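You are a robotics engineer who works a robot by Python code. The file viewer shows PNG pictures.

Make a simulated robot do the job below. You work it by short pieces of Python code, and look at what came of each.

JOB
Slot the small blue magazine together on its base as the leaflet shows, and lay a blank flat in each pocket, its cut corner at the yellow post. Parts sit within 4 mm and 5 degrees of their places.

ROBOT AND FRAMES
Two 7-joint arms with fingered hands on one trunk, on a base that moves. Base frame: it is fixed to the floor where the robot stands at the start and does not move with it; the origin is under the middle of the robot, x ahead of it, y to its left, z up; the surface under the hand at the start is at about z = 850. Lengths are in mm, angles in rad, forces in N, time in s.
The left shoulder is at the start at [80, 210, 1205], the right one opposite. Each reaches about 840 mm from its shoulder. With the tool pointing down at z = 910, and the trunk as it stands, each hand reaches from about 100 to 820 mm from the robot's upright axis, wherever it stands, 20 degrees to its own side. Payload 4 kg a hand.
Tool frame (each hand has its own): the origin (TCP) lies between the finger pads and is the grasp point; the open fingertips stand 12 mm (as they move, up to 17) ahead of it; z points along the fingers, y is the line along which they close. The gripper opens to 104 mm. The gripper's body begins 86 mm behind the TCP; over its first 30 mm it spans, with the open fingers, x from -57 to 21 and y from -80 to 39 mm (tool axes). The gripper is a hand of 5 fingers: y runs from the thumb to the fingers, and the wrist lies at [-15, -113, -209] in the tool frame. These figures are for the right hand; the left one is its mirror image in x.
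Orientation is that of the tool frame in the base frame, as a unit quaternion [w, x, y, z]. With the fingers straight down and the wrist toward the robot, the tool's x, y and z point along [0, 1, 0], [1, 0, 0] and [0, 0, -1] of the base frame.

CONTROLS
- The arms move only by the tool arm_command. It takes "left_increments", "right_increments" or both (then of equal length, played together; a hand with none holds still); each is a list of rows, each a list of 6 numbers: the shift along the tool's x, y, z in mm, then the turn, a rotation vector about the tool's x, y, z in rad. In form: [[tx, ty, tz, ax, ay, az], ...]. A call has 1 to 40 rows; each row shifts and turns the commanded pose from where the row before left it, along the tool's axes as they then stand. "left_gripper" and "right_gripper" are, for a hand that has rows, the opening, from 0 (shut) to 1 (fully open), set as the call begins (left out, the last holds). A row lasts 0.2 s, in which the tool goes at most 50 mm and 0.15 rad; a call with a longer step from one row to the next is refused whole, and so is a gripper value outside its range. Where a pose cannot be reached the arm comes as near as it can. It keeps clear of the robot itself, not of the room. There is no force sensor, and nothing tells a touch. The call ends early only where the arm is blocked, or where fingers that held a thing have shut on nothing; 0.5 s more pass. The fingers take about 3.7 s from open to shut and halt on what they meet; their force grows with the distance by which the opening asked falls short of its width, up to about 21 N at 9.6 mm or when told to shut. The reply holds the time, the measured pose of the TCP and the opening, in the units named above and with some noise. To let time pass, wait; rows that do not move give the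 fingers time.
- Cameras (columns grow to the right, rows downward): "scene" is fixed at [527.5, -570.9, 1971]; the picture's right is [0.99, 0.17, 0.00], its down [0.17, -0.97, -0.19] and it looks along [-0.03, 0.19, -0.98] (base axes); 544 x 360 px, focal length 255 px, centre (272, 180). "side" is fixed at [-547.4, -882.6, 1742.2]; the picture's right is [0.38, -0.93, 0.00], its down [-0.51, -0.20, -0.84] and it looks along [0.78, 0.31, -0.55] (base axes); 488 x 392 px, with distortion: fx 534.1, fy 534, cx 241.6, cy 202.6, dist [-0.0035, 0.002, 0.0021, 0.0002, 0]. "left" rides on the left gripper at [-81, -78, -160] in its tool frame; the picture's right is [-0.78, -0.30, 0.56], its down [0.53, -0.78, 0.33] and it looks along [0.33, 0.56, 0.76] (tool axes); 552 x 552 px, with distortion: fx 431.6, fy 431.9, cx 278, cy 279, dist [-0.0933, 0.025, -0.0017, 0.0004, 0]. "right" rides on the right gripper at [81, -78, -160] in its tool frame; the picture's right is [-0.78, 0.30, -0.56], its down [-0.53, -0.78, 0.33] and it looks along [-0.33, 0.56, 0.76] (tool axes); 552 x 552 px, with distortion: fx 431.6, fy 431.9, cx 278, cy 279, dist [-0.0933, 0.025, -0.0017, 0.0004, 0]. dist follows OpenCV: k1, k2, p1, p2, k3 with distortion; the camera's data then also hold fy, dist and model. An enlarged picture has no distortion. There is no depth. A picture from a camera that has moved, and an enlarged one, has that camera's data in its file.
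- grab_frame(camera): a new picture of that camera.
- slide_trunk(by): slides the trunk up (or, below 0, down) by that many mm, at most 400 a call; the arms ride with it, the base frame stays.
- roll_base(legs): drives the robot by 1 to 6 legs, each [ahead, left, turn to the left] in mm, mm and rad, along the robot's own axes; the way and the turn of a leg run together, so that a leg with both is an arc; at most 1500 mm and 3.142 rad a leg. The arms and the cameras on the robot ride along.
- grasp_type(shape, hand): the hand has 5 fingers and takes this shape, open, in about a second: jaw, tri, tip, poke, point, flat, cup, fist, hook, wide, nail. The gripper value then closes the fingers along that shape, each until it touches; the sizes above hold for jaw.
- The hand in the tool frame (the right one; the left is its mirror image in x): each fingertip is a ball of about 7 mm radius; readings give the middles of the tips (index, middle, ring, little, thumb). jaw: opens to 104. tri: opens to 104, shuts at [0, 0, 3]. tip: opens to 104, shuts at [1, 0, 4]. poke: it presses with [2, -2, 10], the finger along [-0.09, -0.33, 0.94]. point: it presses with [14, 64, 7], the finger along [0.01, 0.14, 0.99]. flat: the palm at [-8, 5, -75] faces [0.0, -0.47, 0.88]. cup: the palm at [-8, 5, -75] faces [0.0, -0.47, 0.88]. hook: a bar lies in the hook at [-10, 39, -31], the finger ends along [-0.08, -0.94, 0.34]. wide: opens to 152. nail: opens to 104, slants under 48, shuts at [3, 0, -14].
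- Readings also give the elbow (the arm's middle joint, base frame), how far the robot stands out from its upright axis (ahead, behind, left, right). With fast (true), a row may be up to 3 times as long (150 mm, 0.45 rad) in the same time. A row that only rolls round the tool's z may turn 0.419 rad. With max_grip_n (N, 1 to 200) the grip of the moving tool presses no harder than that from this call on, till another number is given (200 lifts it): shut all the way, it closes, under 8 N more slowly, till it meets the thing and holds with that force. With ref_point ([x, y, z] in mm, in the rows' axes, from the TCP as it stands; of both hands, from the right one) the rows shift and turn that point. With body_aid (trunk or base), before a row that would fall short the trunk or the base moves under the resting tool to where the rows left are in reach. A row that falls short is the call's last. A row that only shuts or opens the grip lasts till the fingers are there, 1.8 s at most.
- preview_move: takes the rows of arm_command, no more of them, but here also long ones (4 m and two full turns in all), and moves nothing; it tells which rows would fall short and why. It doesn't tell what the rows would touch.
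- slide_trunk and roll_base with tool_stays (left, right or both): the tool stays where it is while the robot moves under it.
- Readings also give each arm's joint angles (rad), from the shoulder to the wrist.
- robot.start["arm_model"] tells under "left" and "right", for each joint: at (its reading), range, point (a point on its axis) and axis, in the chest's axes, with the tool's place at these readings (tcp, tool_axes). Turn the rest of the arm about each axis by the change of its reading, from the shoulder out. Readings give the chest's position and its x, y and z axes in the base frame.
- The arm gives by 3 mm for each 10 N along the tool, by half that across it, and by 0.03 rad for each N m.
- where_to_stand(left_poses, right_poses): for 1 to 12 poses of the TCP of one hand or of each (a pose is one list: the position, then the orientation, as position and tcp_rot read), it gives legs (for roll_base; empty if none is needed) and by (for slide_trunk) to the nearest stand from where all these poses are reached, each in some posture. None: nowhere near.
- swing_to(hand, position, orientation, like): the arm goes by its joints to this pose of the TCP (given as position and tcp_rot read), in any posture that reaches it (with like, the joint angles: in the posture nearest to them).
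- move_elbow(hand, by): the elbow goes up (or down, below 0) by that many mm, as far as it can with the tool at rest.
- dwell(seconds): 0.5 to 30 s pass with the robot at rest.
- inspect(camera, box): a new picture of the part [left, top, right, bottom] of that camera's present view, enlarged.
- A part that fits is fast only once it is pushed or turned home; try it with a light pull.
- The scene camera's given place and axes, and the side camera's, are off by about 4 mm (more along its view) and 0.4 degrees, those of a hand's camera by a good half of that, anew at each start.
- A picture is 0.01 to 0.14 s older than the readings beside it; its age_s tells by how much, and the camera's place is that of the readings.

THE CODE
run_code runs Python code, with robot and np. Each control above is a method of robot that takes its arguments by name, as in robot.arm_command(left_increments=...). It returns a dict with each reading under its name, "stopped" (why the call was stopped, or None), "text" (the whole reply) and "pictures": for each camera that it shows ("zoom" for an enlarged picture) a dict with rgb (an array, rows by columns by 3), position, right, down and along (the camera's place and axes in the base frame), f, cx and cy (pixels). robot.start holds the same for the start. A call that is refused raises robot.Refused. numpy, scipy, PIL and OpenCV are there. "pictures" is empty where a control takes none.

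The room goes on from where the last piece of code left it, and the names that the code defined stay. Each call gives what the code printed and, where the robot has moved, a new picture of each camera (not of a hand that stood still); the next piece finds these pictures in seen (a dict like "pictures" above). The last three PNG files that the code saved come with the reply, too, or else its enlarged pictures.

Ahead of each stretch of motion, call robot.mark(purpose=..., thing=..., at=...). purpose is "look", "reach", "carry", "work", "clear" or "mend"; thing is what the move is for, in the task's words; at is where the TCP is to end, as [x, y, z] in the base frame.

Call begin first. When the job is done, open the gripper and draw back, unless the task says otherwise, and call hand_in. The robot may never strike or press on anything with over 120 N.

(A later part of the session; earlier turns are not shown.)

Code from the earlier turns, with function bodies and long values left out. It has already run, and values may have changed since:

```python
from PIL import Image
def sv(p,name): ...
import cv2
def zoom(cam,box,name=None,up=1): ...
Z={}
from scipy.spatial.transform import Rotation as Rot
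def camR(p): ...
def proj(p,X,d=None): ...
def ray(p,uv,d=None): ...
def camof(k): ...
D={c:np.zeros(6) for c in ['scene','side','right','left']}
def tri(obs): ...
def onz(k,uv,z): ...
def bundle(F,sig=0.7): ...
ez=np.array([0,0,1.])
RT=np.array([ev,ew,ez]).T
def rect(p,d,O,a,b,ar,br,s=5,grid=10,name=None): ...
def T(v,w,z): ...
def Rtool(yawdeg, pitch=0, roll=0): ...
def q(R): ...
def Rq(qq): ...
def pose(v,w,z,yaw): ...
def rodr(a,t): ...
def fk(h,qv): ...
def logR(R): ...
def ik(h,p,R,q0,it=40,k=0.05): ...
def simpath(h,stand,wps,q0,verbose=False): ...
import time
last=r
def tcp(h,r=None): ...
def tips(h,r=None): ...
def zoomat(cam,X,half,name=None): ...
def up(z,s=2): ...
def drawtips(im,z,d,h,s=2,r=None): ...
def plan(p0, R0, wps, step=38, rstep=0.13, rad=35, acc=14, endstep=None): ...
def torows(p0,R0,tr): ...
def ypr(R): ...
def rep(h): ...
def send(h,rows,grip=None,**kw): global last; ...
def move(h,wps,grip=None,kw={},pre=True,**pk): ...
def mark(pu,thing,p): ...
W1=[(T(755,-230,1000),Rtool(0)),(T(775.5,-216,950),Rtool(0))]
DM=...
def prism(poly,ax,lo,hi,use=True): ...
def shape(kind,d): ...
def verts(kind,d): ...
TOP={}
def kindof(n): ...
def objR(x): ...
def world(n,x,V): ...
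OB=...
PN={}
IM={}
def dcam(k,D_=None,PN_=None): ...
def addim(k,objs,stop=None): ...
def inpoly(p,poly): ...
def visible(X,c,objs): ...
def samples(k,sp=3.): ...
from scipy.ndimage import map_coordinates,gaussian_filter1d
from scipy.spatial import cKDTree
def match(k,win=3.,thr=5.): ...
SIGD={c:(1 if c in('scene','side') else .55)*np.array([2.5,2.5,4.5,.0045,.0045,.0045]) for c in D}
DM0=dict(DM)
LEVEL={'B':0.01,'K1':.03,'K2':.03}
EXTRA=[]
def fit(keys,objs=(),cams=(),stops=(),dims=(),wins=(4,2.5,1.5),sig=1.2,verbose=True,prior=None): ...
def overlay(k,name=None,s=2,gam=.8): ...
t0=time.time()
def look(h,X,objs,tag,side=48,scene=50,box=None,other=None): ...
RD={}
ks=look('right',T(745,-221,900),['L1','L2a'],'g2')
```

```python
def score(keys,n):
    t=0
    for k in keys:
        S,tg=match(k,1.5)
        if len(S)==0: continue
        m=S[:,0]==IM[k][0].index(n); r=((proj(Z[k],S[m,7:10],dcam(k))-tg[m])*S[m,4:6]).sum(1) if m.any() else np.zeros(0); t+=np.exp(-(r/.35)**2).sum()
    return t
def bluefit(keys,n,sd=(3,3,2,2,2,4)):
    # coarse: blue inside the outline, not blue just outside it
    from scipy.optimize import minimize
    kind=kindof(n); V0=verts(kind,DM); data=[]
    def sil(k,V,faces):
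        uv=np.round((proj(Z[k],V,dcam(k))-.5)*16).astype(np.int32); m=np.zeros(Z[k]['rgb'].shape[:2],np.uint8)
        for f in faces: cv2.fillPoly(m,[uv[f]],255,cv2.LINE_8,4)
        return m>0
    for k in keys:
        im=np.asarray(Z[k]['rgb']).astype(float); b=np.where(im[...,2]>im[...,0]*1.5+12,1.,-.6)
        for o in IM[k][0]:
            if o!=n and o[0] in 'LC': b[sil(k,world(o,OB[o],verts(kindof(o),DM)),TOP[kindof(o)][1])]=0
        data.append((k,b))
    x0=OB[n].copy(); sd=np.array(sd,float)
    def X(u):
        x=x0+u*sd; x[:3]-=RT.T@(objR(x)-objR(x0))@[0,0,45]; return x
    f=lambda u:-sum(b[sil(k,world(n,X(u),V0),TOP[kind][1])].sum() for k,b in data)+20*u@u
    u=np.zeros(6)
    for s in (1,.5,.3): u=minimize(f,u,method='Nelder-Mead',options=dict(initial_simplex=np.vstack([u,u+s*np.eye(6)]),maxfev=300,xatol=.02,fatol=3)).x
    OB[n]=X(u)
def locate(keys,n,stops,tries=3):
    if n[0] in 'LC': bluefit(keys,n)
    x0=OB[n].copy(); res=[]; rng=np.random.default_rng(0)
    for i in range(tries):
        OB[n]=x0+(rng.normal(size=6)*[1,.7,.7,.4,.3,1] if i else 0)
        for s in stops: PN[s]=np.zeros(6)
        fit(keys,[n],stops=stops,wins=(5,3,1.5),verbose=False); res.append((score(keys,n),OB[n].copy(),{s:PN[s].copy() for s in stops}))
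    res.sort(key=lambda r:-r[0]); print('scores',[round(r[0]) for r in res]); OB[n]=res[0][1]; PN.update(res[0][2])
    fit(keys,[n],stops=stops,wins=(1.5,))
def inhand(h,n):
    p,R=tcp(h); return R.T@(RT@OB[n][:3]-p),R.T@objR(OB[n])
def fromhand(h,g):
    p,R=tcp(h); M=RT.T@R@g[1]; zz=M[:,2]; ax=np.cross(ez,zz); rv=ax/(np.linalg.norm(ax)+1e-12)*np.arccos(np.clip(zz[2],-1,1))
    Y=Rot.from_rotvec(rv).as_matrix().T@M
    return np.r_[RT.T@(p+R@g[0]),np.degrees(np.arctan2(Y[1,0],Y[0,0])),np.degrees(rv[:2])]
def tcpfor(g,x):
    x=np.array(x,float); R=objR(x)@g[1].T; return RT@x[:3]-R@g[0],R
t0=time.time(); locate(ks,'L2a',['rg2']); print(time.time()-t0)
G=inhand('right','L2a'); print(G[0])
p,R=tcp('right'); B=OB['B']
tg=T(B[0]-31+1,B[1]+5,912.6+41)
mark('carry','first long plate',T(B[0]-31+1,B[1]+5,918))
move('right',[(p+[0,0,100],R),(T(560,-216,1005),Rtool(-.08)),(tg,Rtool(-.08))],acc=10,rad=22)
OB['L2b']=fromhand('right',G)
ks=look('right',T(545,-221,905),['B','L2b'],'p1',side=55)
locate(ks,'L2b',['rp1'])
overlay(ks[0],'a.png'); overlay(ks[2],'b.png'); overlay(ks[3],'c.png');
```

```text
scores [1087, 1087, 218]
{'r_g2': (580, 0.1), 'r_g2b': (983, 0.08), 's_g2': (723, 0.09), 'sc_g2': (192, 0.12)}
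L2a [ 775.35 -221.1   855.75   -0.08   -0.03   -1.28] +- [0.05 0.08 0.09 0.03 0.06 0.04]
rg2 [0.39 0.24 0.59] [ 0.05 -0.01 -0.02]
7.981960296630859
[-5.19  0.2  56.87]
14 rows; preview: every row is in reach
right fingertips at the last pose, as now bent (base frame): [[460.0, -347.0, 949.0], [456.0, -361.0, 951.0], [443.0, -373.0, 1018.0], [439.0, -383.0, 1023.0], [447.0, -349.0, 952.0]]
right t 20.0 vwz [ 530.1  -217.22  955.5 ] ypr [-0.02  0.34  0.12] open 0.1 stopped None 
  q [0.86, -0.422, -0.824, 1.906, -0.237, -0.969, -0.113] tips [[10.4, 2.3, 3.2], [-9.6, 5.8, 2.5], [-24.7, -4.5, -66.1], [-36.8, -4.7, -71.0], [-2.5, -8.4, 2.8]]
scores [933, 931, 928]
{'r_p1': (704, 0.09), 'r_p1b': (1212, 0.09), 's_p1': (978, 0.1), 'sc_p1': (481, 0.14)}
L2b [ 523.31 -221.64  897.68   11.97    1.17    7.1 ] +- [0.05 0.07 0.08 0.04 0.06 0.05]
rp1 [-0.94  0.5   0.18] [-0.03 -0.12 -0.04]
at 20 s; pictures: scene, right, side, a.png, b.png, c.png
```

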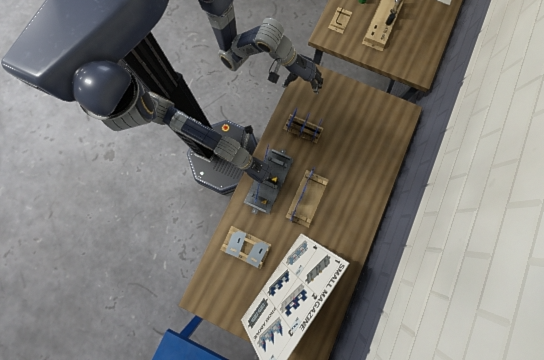

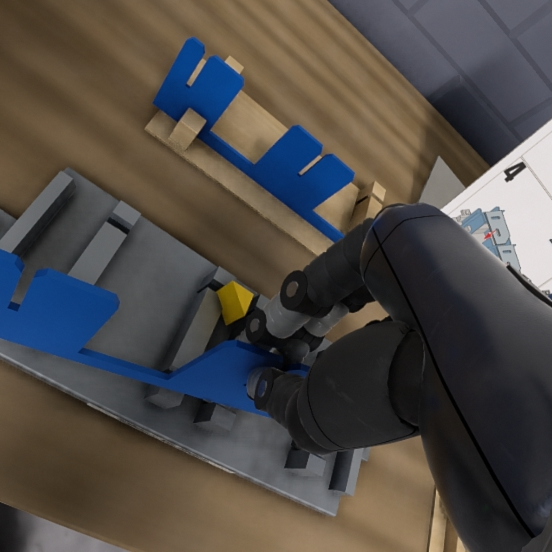

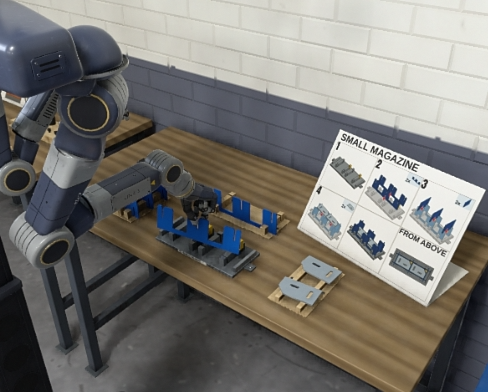

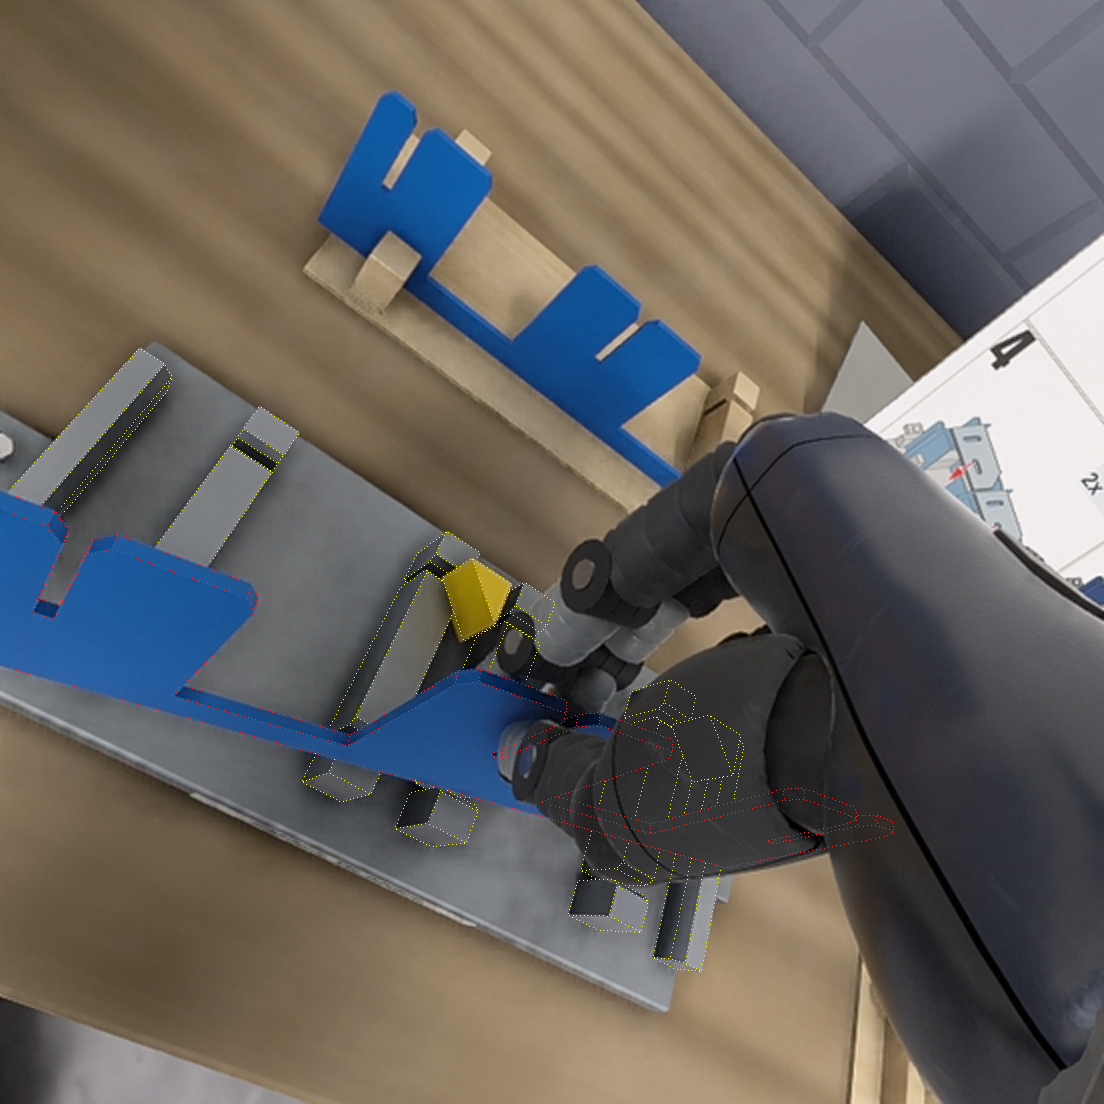

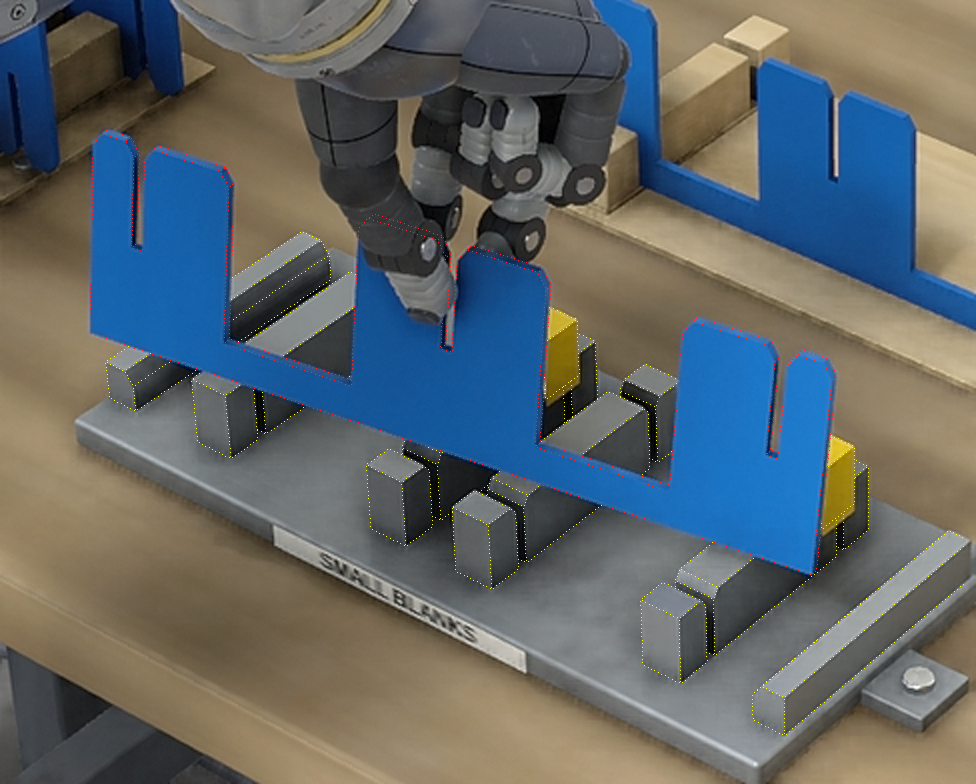

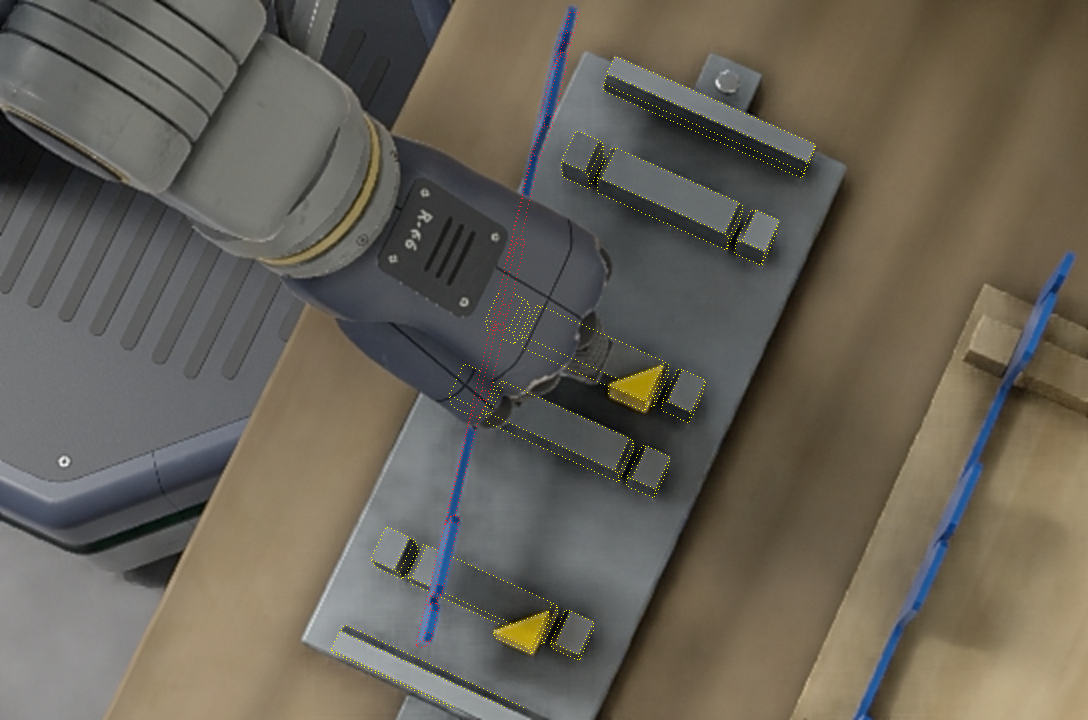

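```python
def seat(dv,dw,z,yaw=0):
    B=OB['B']; o=RT.T@objR(B)@[dv,dw,0]; return np.array([B[0]+o[0],B[1]+o[1],B[2]-DM['hb']+z,B[3]+yaw,0,0])
def check(h,n,tag,others,X,goal=None,coarse=False,pics=True,**kw):
    global G,ks
    OB[n]=fromhand(h,G); pred=OB[n].copy()
    ks=look(h,X,others+[n],tag,**kw)
    if coarse: locate(ks,n,[h[0]+tag])
    else:
        x0=OB[n].copy(); res=[]; rng=np.random.default_rng(1); s=h[0]+tag
        for i in range(3):
            OB[n]=x0+(rng.normal(size=6)*[1,.7,.7,.4,.3,1] if i else 0); PN[s]=np.zeros(6)
            if i==2 and n[0] in 'LC': bluefit(ks,n)
            fit(ks,[n],stops=[s],wins=(5,3,1.5),verbose=False); res.append((score(ks,n),OB[n].copy(),PN[s].copy()))
        res.sort(key=lambda r:-r[0]); print('scores',[round(r[0]) for r in res]); OB[n]=res[0][1]; PN[s]=res[0][2]
        fit(ks,[n],stops=[s],wins=(1.5,))
    print('change from predicted',OB[n]-pred)
    if goal is not None: print('off goal',OB[n]-goal)
    G=inhand(h,n)
    if pics:
        for k,nm in zip(ks[1:],'abc'): overlay(k,nm+'.png')
G=inhand('right','L2b')
goal=seat(-31,0,0)
mark('carry','first long plate',tcpfor(G,goal)[0])
move('right',[tcpfor(G,seat(-31,0,29))],step=20,rstep=.08,acc=10)
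check('right','L2c','p2',['B'],T(545,-221,895),goal,side=55)
```

```text
5 rows; preview: every row is in reach
right fingertips at the last pose, as now bent (base frame): [[462.0, -341.0, 943.0], [457.0, -360.0, 944.0], [434.0, -365.0, 1012.0], [427.0, -374.0, 1017.0], [447.0, -348.0, 944.0]]
right t 22.0 vwz [ 530.61 -217.18  946.1 ] ypr [-12.04  -7.11  -1.11] open 0.1 stopped None 
  q [0.672, -0.482, -0.756, 1.857, -0.606, -0.77, 0.384] tips [[10.5, 3.2, 4.5], [-11.9, 4.9, 2.5], [-24.7, -4.5, -66.1], [-36.8, -4.7, -71.0], [0.5, -7.5, 1.6]]
scores [1195, 86, 71]
{'r_p2': (623, 0.08), 'r_p2b': (1182, 0.1), 's_p2': (1085, 0.1), 'sc_p2': (494, 0.14)}
L2c [ 528.62 -221.76  888.47   -9.95   -0.66    0.14] +- [0.05 0.06 0.08 0.02 0.05 0.05]
rp2 [0.12 0.11 1.89] [-0.03 -0.02 -0.07]
change from predicted [-1.55  1.13  0.48 -9.82 -0.53  0.47]
off goal [-0.86 -0.51 27.57 -9.86 -0.66  0.14]
at 22 s; pictures: scene, right, side, a.png, b.png, c.png
```

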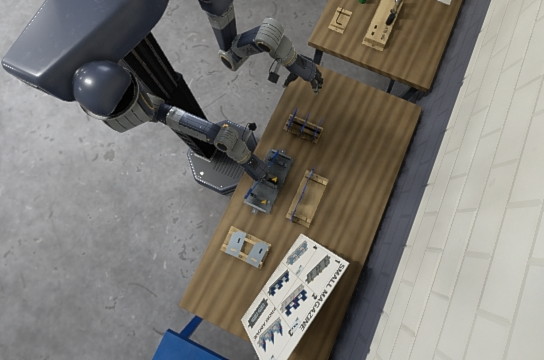

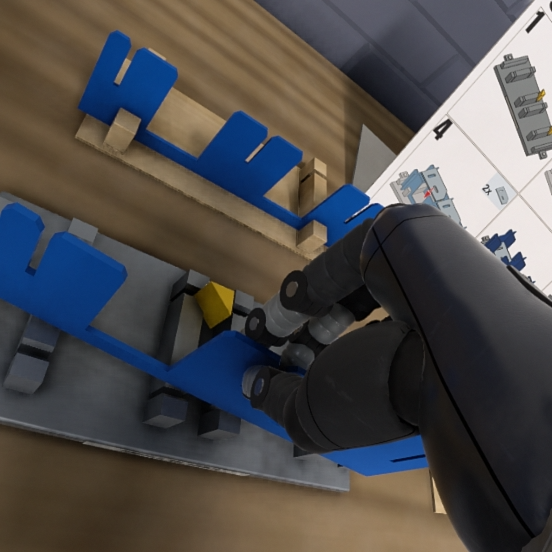

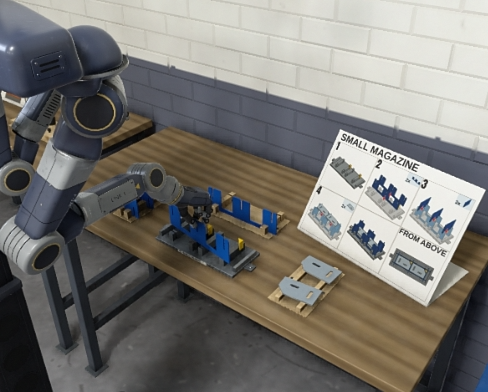

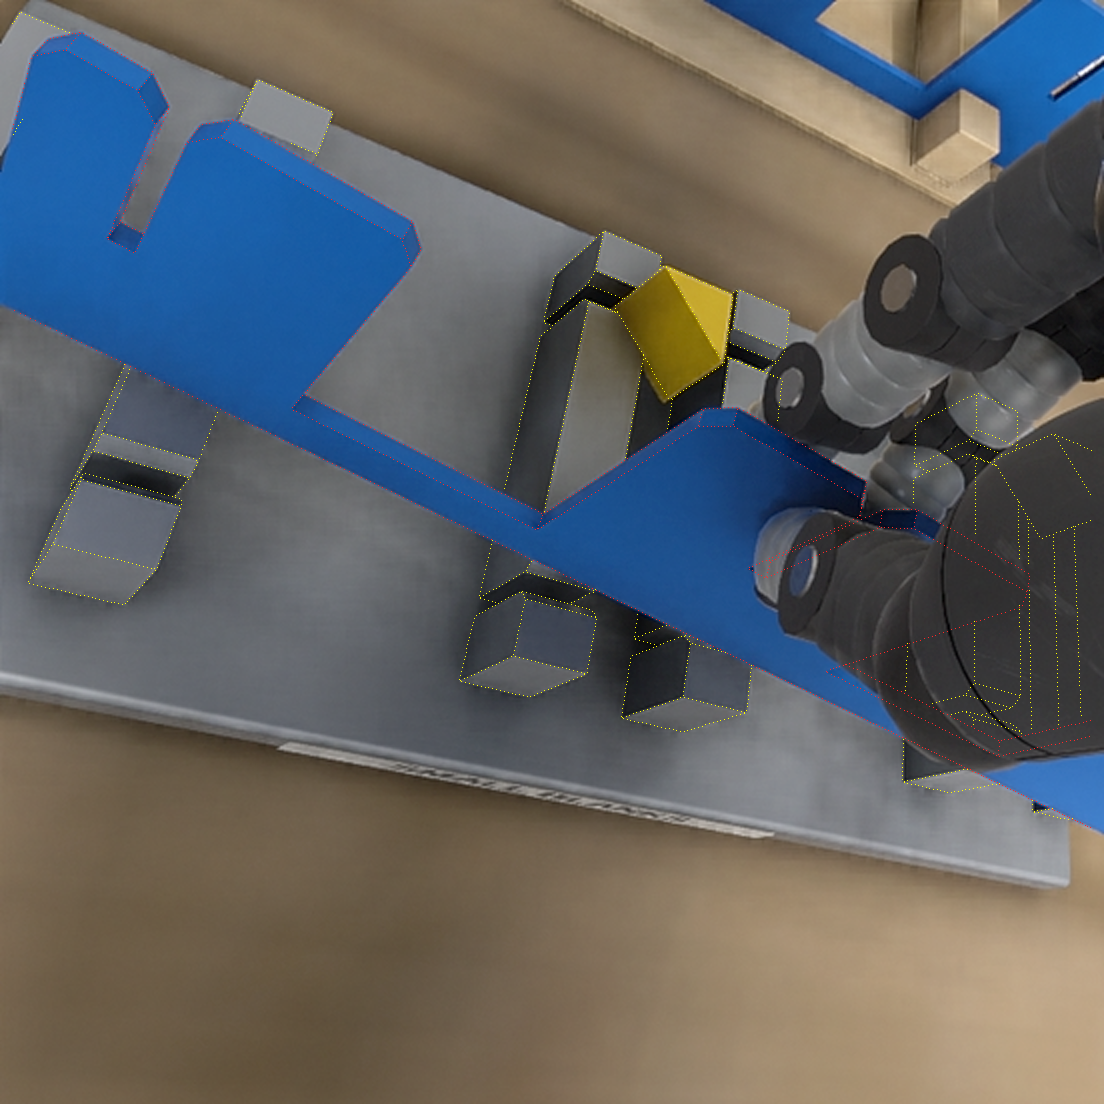

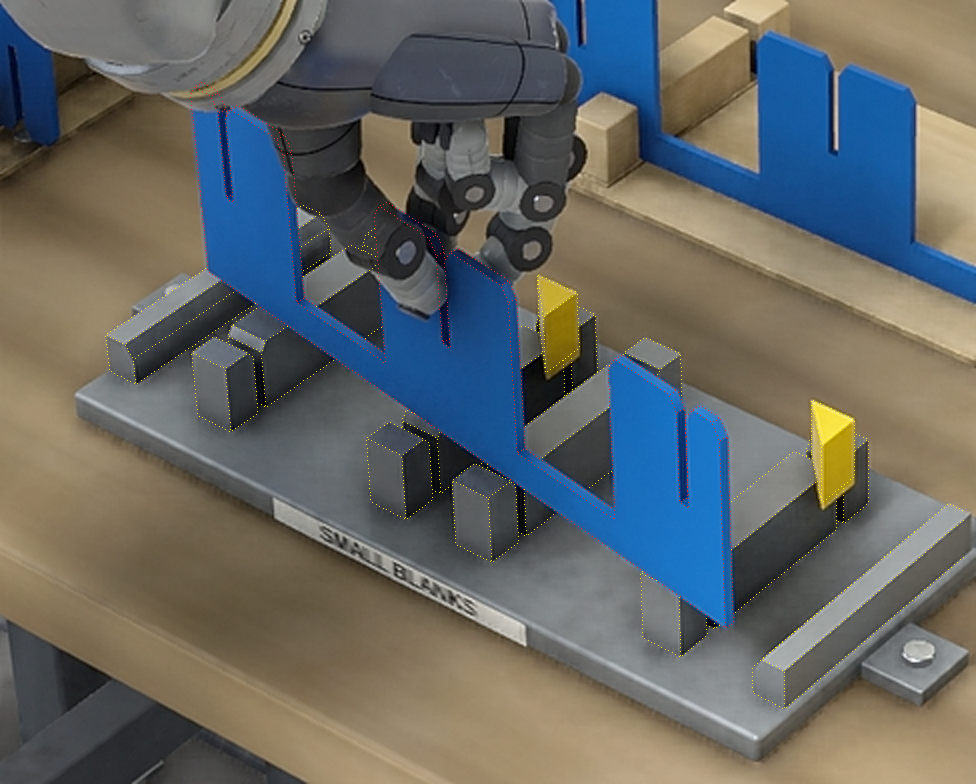

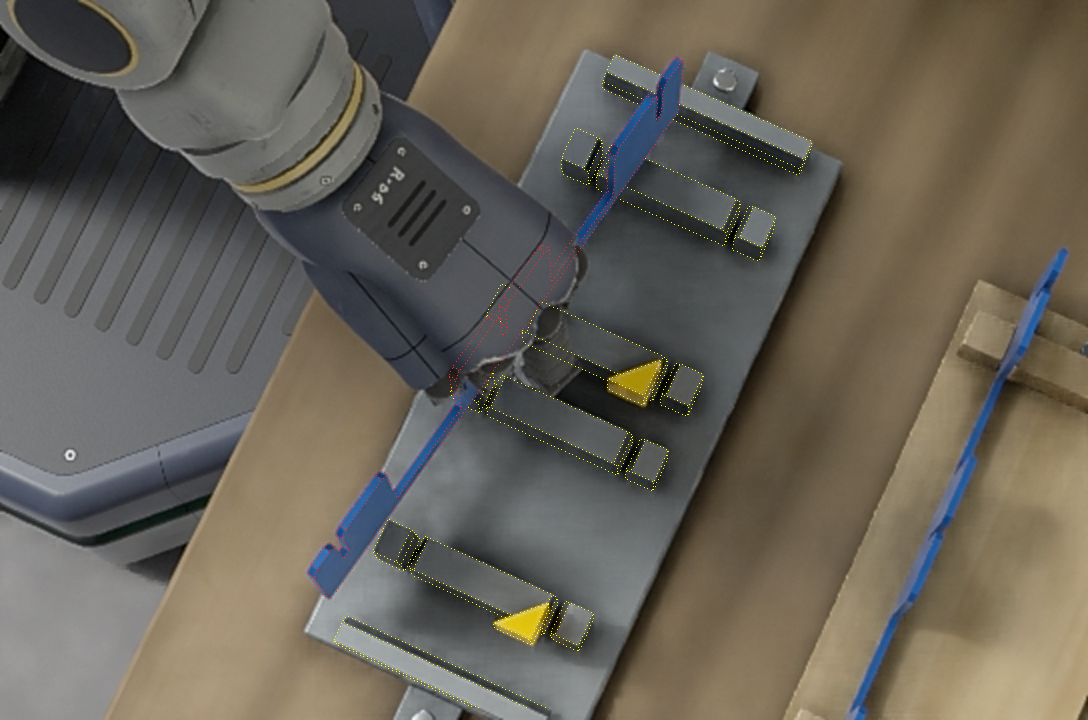

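```python
check('right','L2d','p3',['B'],T(545,-221,895),goal,side=55,pics=False)
print({a:b for a,b in Z[ks[0]].items() if a!='rgb'}); print({a:b for a,b in Z['r_p2'].items() if a!='rgb'})
overlay(ks[2],'a.png');
```

```text
scores [1189, 1189, 957]
{'r_p3': (625, 0.09), 'r_p3b': (1185, 0.1), 's_p3': (1090, 0.1), 'sc_p3': (493, 0.14)}
L2d [ 528.62 -221.76  888.47   -9.95   -0.66    0.14] +- [0.05 0.06 0.08 0.02 0.05 0.05]
rp3 [0.12 0.11 1.89] [-0.03 -0.02 -0.07]
change from predicted [-0.  0. -0.  0.  0.  0.]
off goal [-0.86 -0.51 27.56 -9.86 -0.66  0.14]
{'position': array([ 407.8, -229.5, 1096.1]), 'right': array([-0.15, -0.78,  0.6 ]), 'down': array([-0.9 , -0.14, -0.41]), 'along': array([ 0.41, -0.6 , -0.68]), 'f': 402.4, 'cx': 278.4, 'cy': 277.6, 'age_s': 0.045}
{'position': array([ 407.8, -229.5, 1096.1]), 'right': array([-0.15, -0.78,  0.6 ]), 'down': array([-0.9 , -0.14, -0.41]), 'along': array([ 0.41, -0.6 , -0.68]), 'f': 402.4, 'cx': 278.4, 'cy': 277.6, 'age_s': 0.045}
at 22 s; pictures: a.png
```

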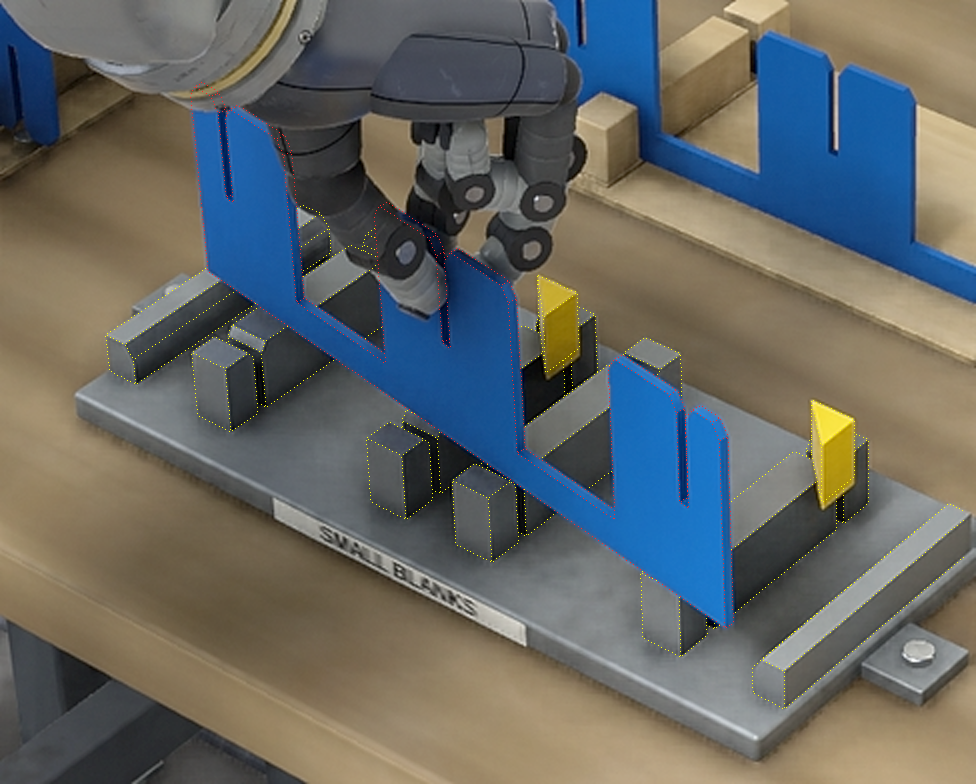

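```python
move('right',[tcpfor(G,seat(-31,0,28.5))],step=15,rstep=.05,acc=6,pre=False)
check('right','L2e','p4',['B'],T(545,-221,895),goal,side=55,pics=False,coarse=True)
overlay(ks[2],'a.png');
```

```text
right t 23.6 vwz [ 530.58 -215.94  948.1 ] ypr [-2.4  -6.82 -0.58] open 0.1 stopped None 
  q [0.531, -0.438, -0.595, 1.888, -0.328, -0.759, 0.112] tips [[7.0, 5.0, 5.3], [-10.9, 5.3, 3.0], [-24.7, -4.5, -66.1], [-36.8, -4.7, -71.0], [1.4, -7.3, 2.0]]
scores [1008, 1007, 1006]
{'r_p4': (701, 0.09), 'r_p4b': (1162, 0.09), 's_p4': (954, 0.16), 'sc_p4': (488, 0.14)}
L2e [ 528.74 -220.16  889.79   -5.69    0.3     1.34] +- [0.05 0.05 0.1  0.03 0.05 0.05]
rp4 [-0.29  0.67  0.96] [-0.09 -0.04  0.07]
change from predicted [-0.38  0.1  -0.65 -5.45  0.43  1.04]
off goal [-0.73  1.09 28.88 -5.6   0.3   1.34]
at 24 s; pictures: scene, right, side, a.png
```

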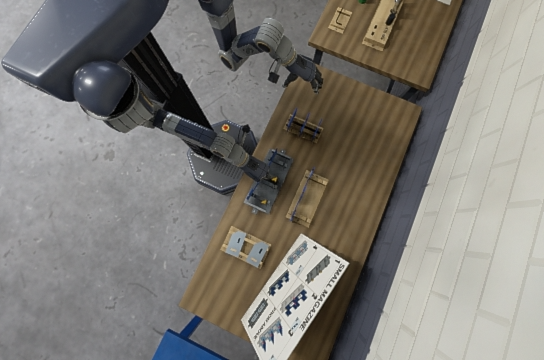

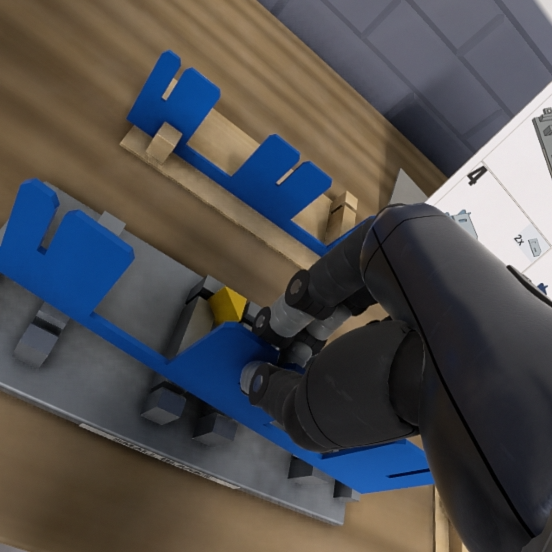

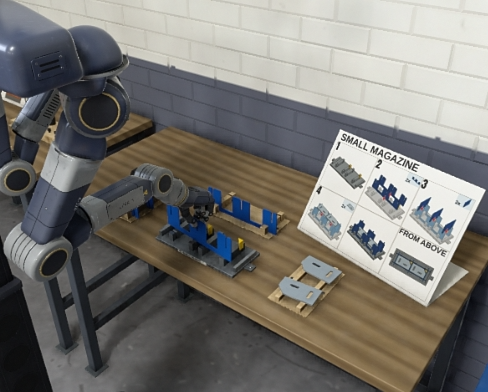

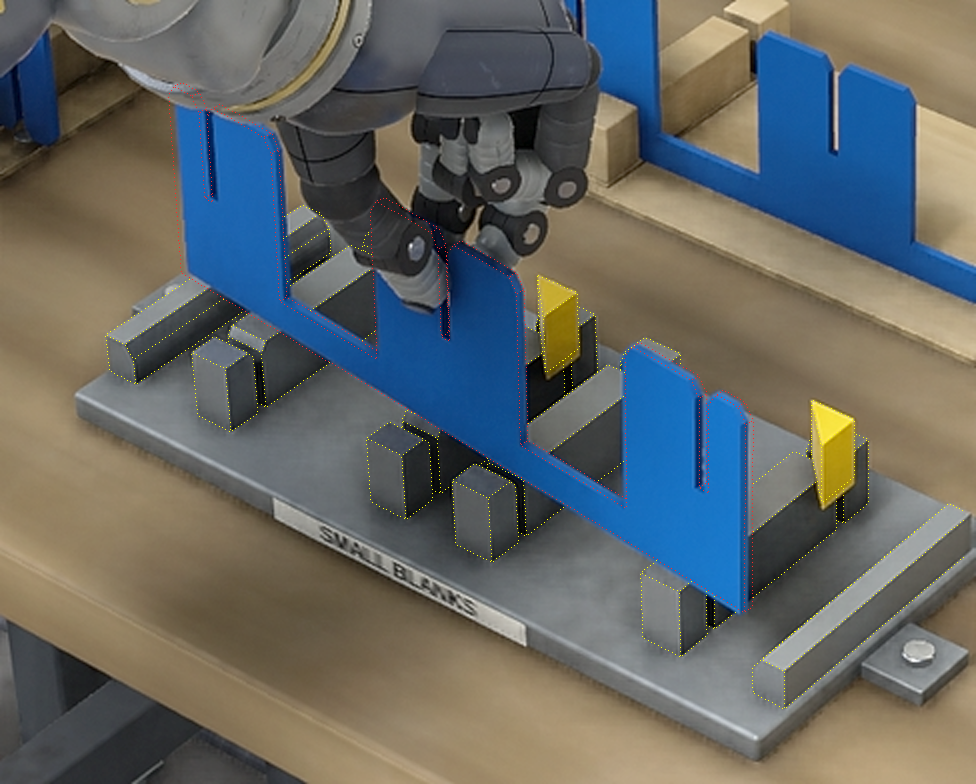

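```python
def quick(h,n,tag,others,yaws=np.arange(-15,16,3.)):
    c=h[0]; k=f'{c}_{tag}'; Z[k]=zoom(h,[0,192,360,552] if h=='right' else [192,192,552,552]); addim(k,others+[n],c+tag)
    OB[n]=fromhand(h,G); bluefit([k],n,sd=(1.5,1,1,5,1,3)); fit([k],[n],stops=[c+tag],wins=(5,3,1.5),verbose=False)
    print(last['clock'],'age',Z[k]['age_s'],'pose',OB[n],'score',round(score([k],n)),'tips',[last[h+'_fingertips'][i] for i in (0,1,4)])
print([Z[k]['age_s'] for k in ks])
for i in range(4):
    last=robot.dwell(seconds=0.5); quick('right',f'L2q{i}',f'q{i}',['B'])
```

```text
[0.035, 0.035, 0.092, 0.052]
24.2 age 0.047 pose [ 528.5  -220.67  889.82   -4.75   -0.37    1.31] score 543 tips [[7.0, 5.0, 5.3], [-8.4, 5.4, 3.1], [1.4, -7.3, 2.0]]
24.7 age 0.026 pose [ 528.45 -220.71  889.81   -4.8    -0.38    1.31] score 543 tips [[7.0, 5.0, 5.3], [-8.4, 5.4, 3.1], [1.4, -7.3, 2.0]]
25.2 age 0.038 pose [ 528.41 -220.93  889.87   -2.67   -0.2     1.37] score 521 tips [[6.7, 3.9, 4.6], [-7.7, 4.9, 2.2], [0.5, -7.7, 1.9]]
25.7 age 0.05 pose [ 528.42 -221.01  889.87   -2.64   -0.25    1.39] score 506 tips [[6.7, 3.9, 4.6], [-7.7, 4.9, 2.2], [0.5, -7.7, 1.9]]
at 26 s; pictures: scene, side, 089_zoom.png, 091_zoom.png, 093_zoom.png
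```

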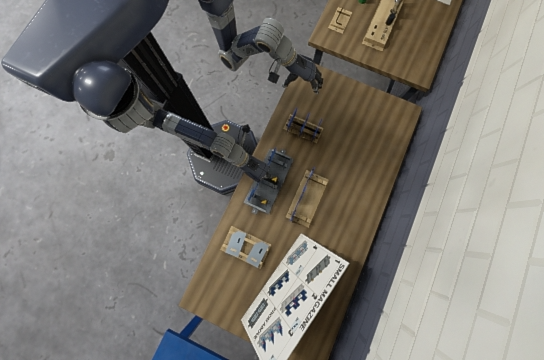

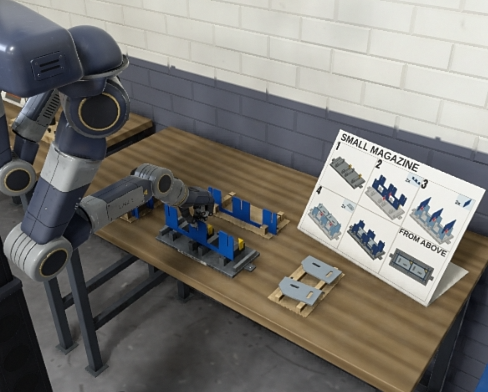

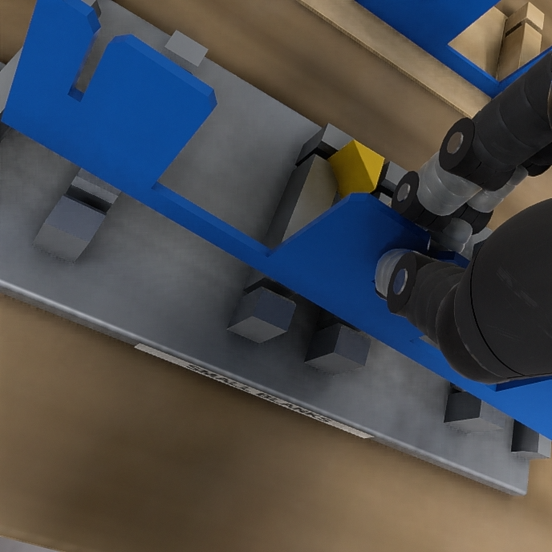

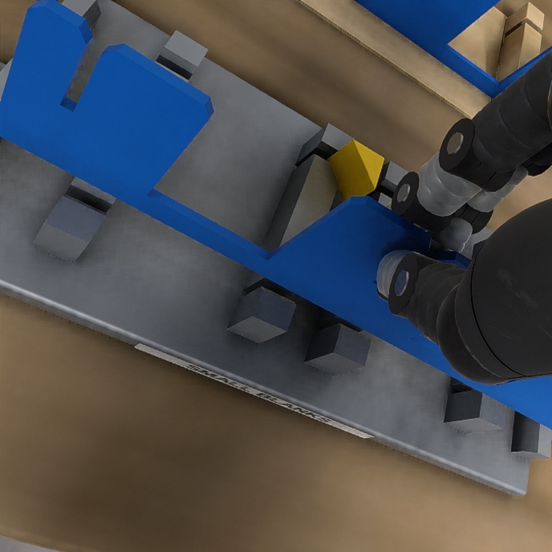

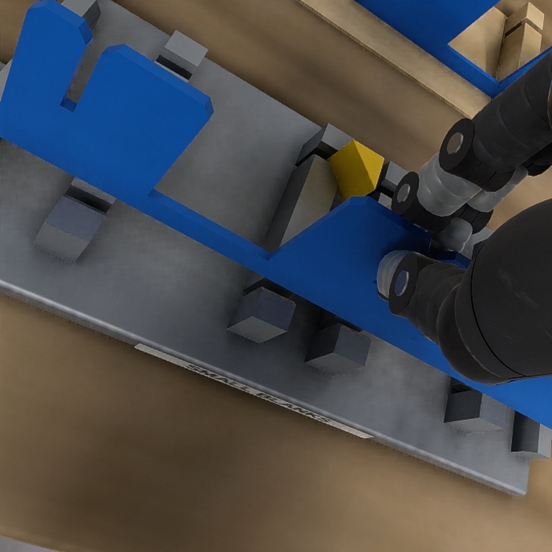

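```python
G=inhand('right','L2q3')
move('right',[tcpfor(G,seat(-31,0,27))],step=15,rstep=.03,acc=6,pre=False)
check('right','L2f','p5',['B'],T(545,-221,895),goal,side=55,pics=False)
overlay(ks[1],'a.png');
```

```text
right t 26.6 vwz [ 529.68 -217.95  945.2 ] ypr [-0.13 -8.24 -0.36] open 0.1 stopped None 
  q [0.483, -0.449, -0.529, 1.888, -0.251, -0.707, 0.031] tips [[8.6, 3.1, 4.6], [-8.5, 6.4, 3.5], [-24.7, -4.5, -66.1], [-36.8, -4.7, -71.0], [-1.7, -6.8, 1.8]]
scores [955, 72, 68]
{'r_p5': (772, 0.1), 'r_p5b': (1266, 0.12), 's_p5': (1016, 0.12), 'sc_p5': (527, 0.16)}
L2f [ 529.13 -219.47  888.11   11.77    1.78    0.27] +- [0.05 0.07 0.08 0.04 0.06 0.05]
rp5 [-0.19  0.61  0.32] [-0.02 -0.03  0.08]
change from predicted [-0.15  3.47  1.09 12.11  1.88  0.31]
off goal [-0.35  1.77 27.2  11.86  1.78  0.27]
at 27 s; pictures: scene, side, a.png
```

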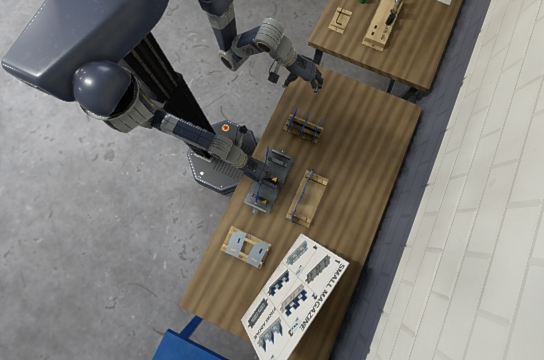

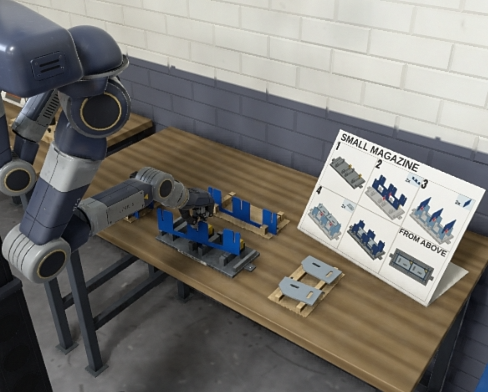

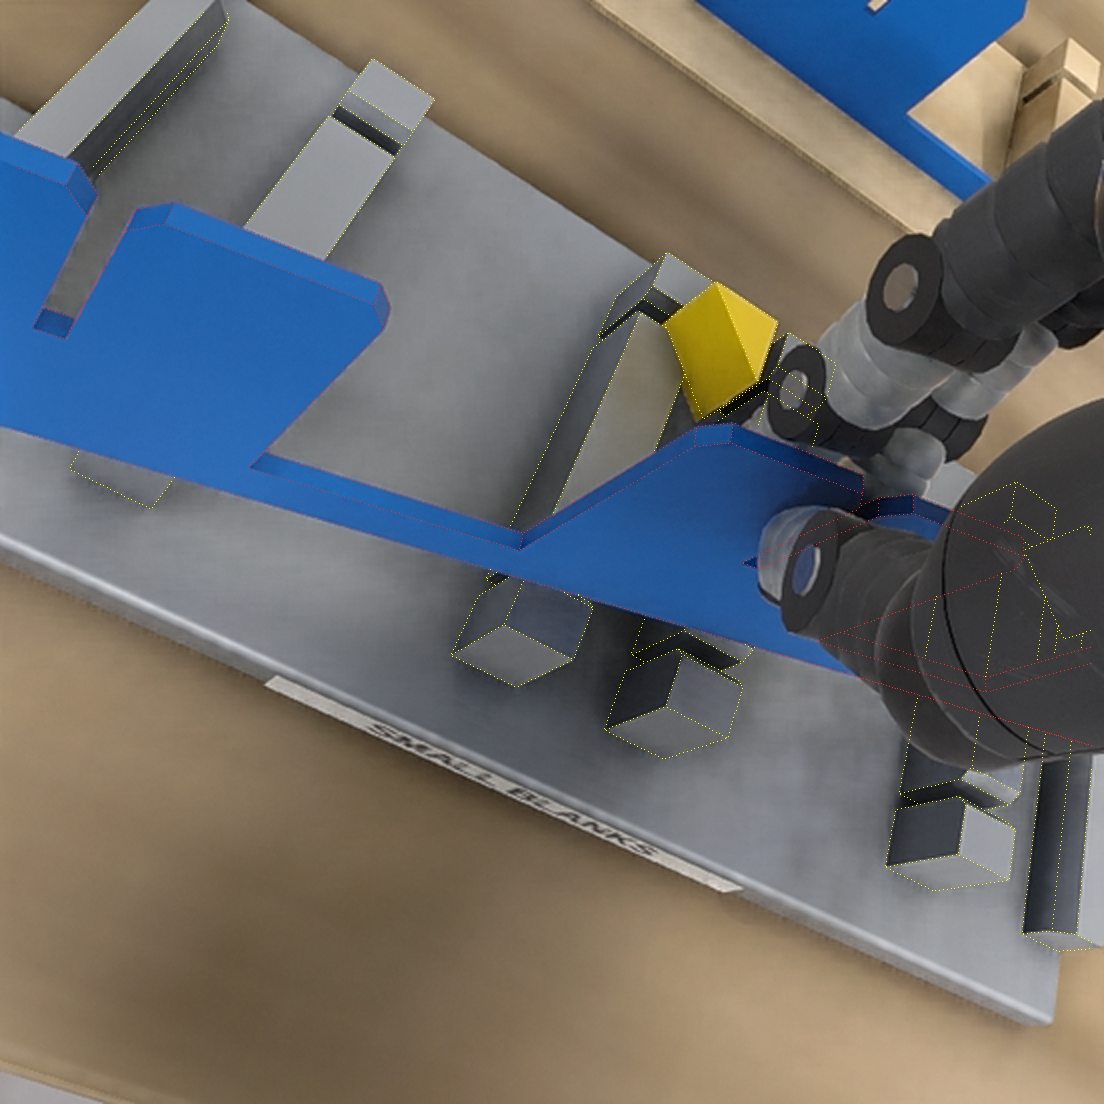

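```python
send('right',[[0]*6],max_grip_n=9)
quick('right','L2q4','q4',['B'])
for i in range(5,9):
    G=inhand('right',f'L2q{i-1}')
    last=robot.dwell(seconds=0.7); quick('right',f'L2q{i}',f'q{i}',['B'])
overlay('r_q8','a.png');
```

```text
right t 27.3 vwz [ 529.71 -218.05  945.2 ] ypr [-0.13 -8.24 -0.36] open 0.1 stopped None 
  q [0.483, -0.449, -0.531, 1.888, -0.251, -0.709, 0.033] tips [[8.6, 3.1, 4.6], [-9.5, 7.0, 3.8], [-24.7, -4.5, -66.1], [-36.8, -4.7, -71.0], [-1.7, -6.8, 1.8]]
27.3 age 0.026 pose [ 528.25 -220.46  887.85    9.43    1.56    1.14] score 448 tips [[8.6, 3.1, 4.6], [-9.5, 7.0, 3.8], [-1.7, -6.8, 1.8]]
28.0 age 0.029 pose [ 529.24 -220.59  887.38   10.59    1.48   -0.05] score 443 tips [[8.6, 3.1, 4.6], [-9.5, 7.0, 3.8], [-0.8, -9.5, 2.4]]
28.7 age 0.032 pose [ 529.42 -220.57  887.38   10.42    1.51   -0.27] score 442 tips [[8.6, 3.1, 4.6], [-9.5, 7.0, 3.8], [-1.3, -9.4, 1.5]]
29.4 age 0.034 pose [ 528.91 -220.42  887.2     8.87    1.35   -0.11] score 414 tips [[8.6, 3.1, 4.6], [-9.2, 6.6, 3.9], [-2.1, -9.3, 3.5]]
30.1 age 0.037 pose [ 529.02 -220.38  887.23    8.9     1.4    -0.19] score 413 tips [[8.6, 3.1, 4.6], [-9.2, 6.6, 3.9], [-2.1, -9.3, 3.5]]
at 30 s; pictures: scene, side, a.png
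```

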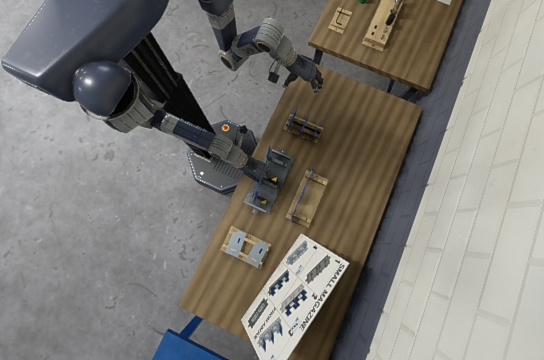

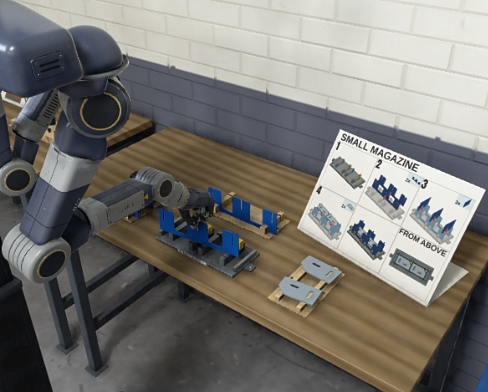

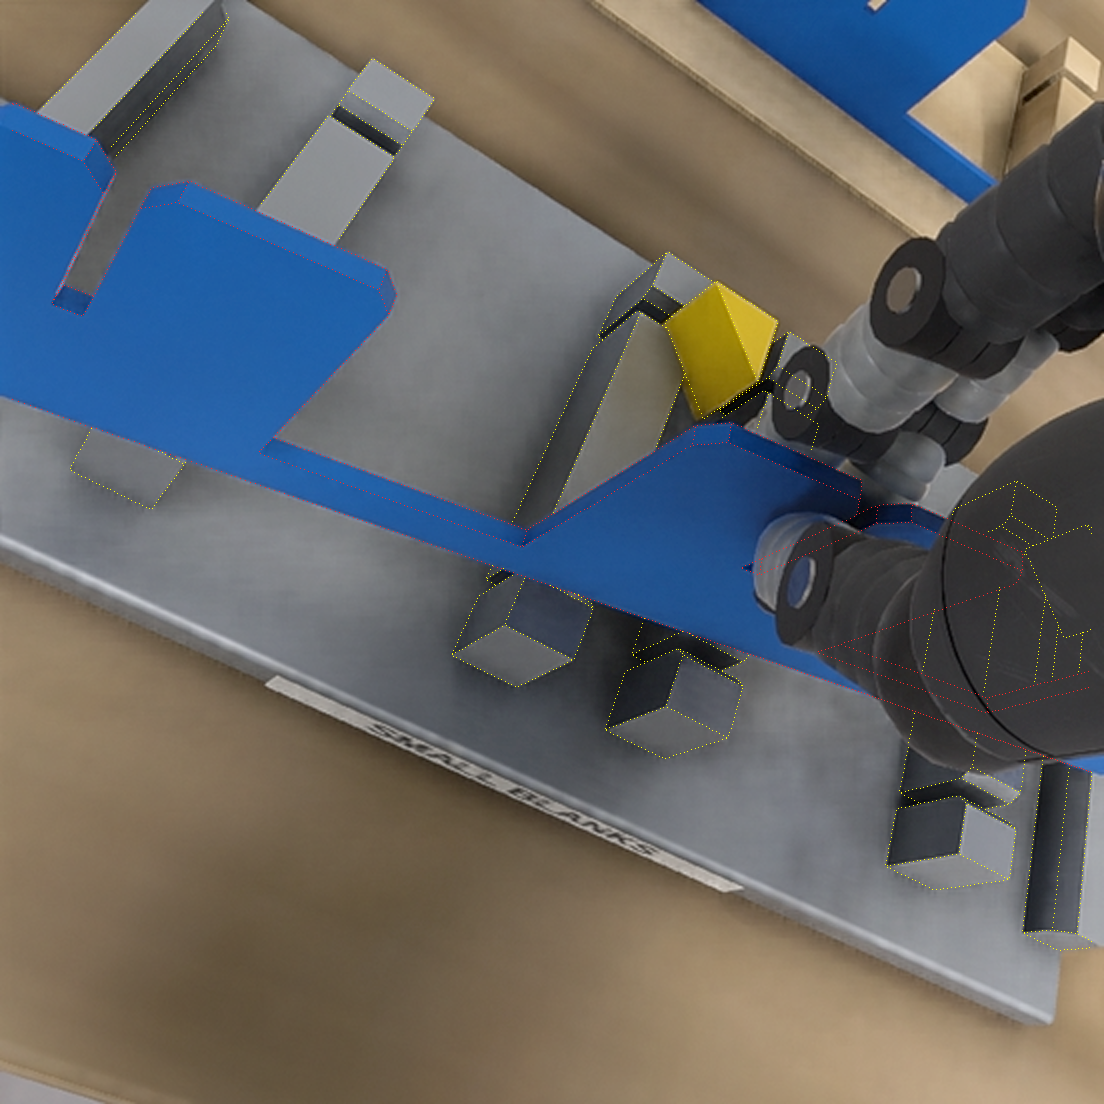

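```python
G=inhand('right','L2q8')
x=seat(-31,0,25.7); x[4]=1.4
move('right',[tcpfor(G,x)],step=15,rstep=.05,acc=7,pre=False)
check('right','L2g','p6',['B'],T(545,-221,895),goal,side=55,pics=False)
overlay(ks[2],'a.png');
```

```text
right t 31.4 vwz [ 531.95 -218.68  944.7 ] ypr [-8.53 -7.86 -0.33] open 0.1 stopped None 
  q [0.618, -0.48, -0.672, 1.868, -0.482, -0.716, 0.264] tips [[8.6, 3.1, 4.6], [-9.2, 6.6, 3.9], [-24.7, -4.5, -66.1], [-36.8, -4.7, -71.0], [-0.5, -8.9, 2.8]]
scores [1023, 1020, 450]
{'r_p6': (700, 0.09), 'r_p6b': (1285, 0.1), 's_p6': (1094, 0.14), 'sc_p6': (486, 0.12)}
L2g [ 530.42 -221.24  886.01   -0.92    1.45   -0.36] +- [0.05 0.06 0.08 0.03 0.06 0.05]
rp6 [ 1.46 -0.65  1.37] [-0.03  0.05  0.04]
change from predicted [-0.04 -0.42 -0.83 -1.43  0.01 -0.35]
off goal [ 0.95  0.01 25.11 -0.83  1.45 -0.36]
at 31 s; pictures: scene, right, side, a.png
```

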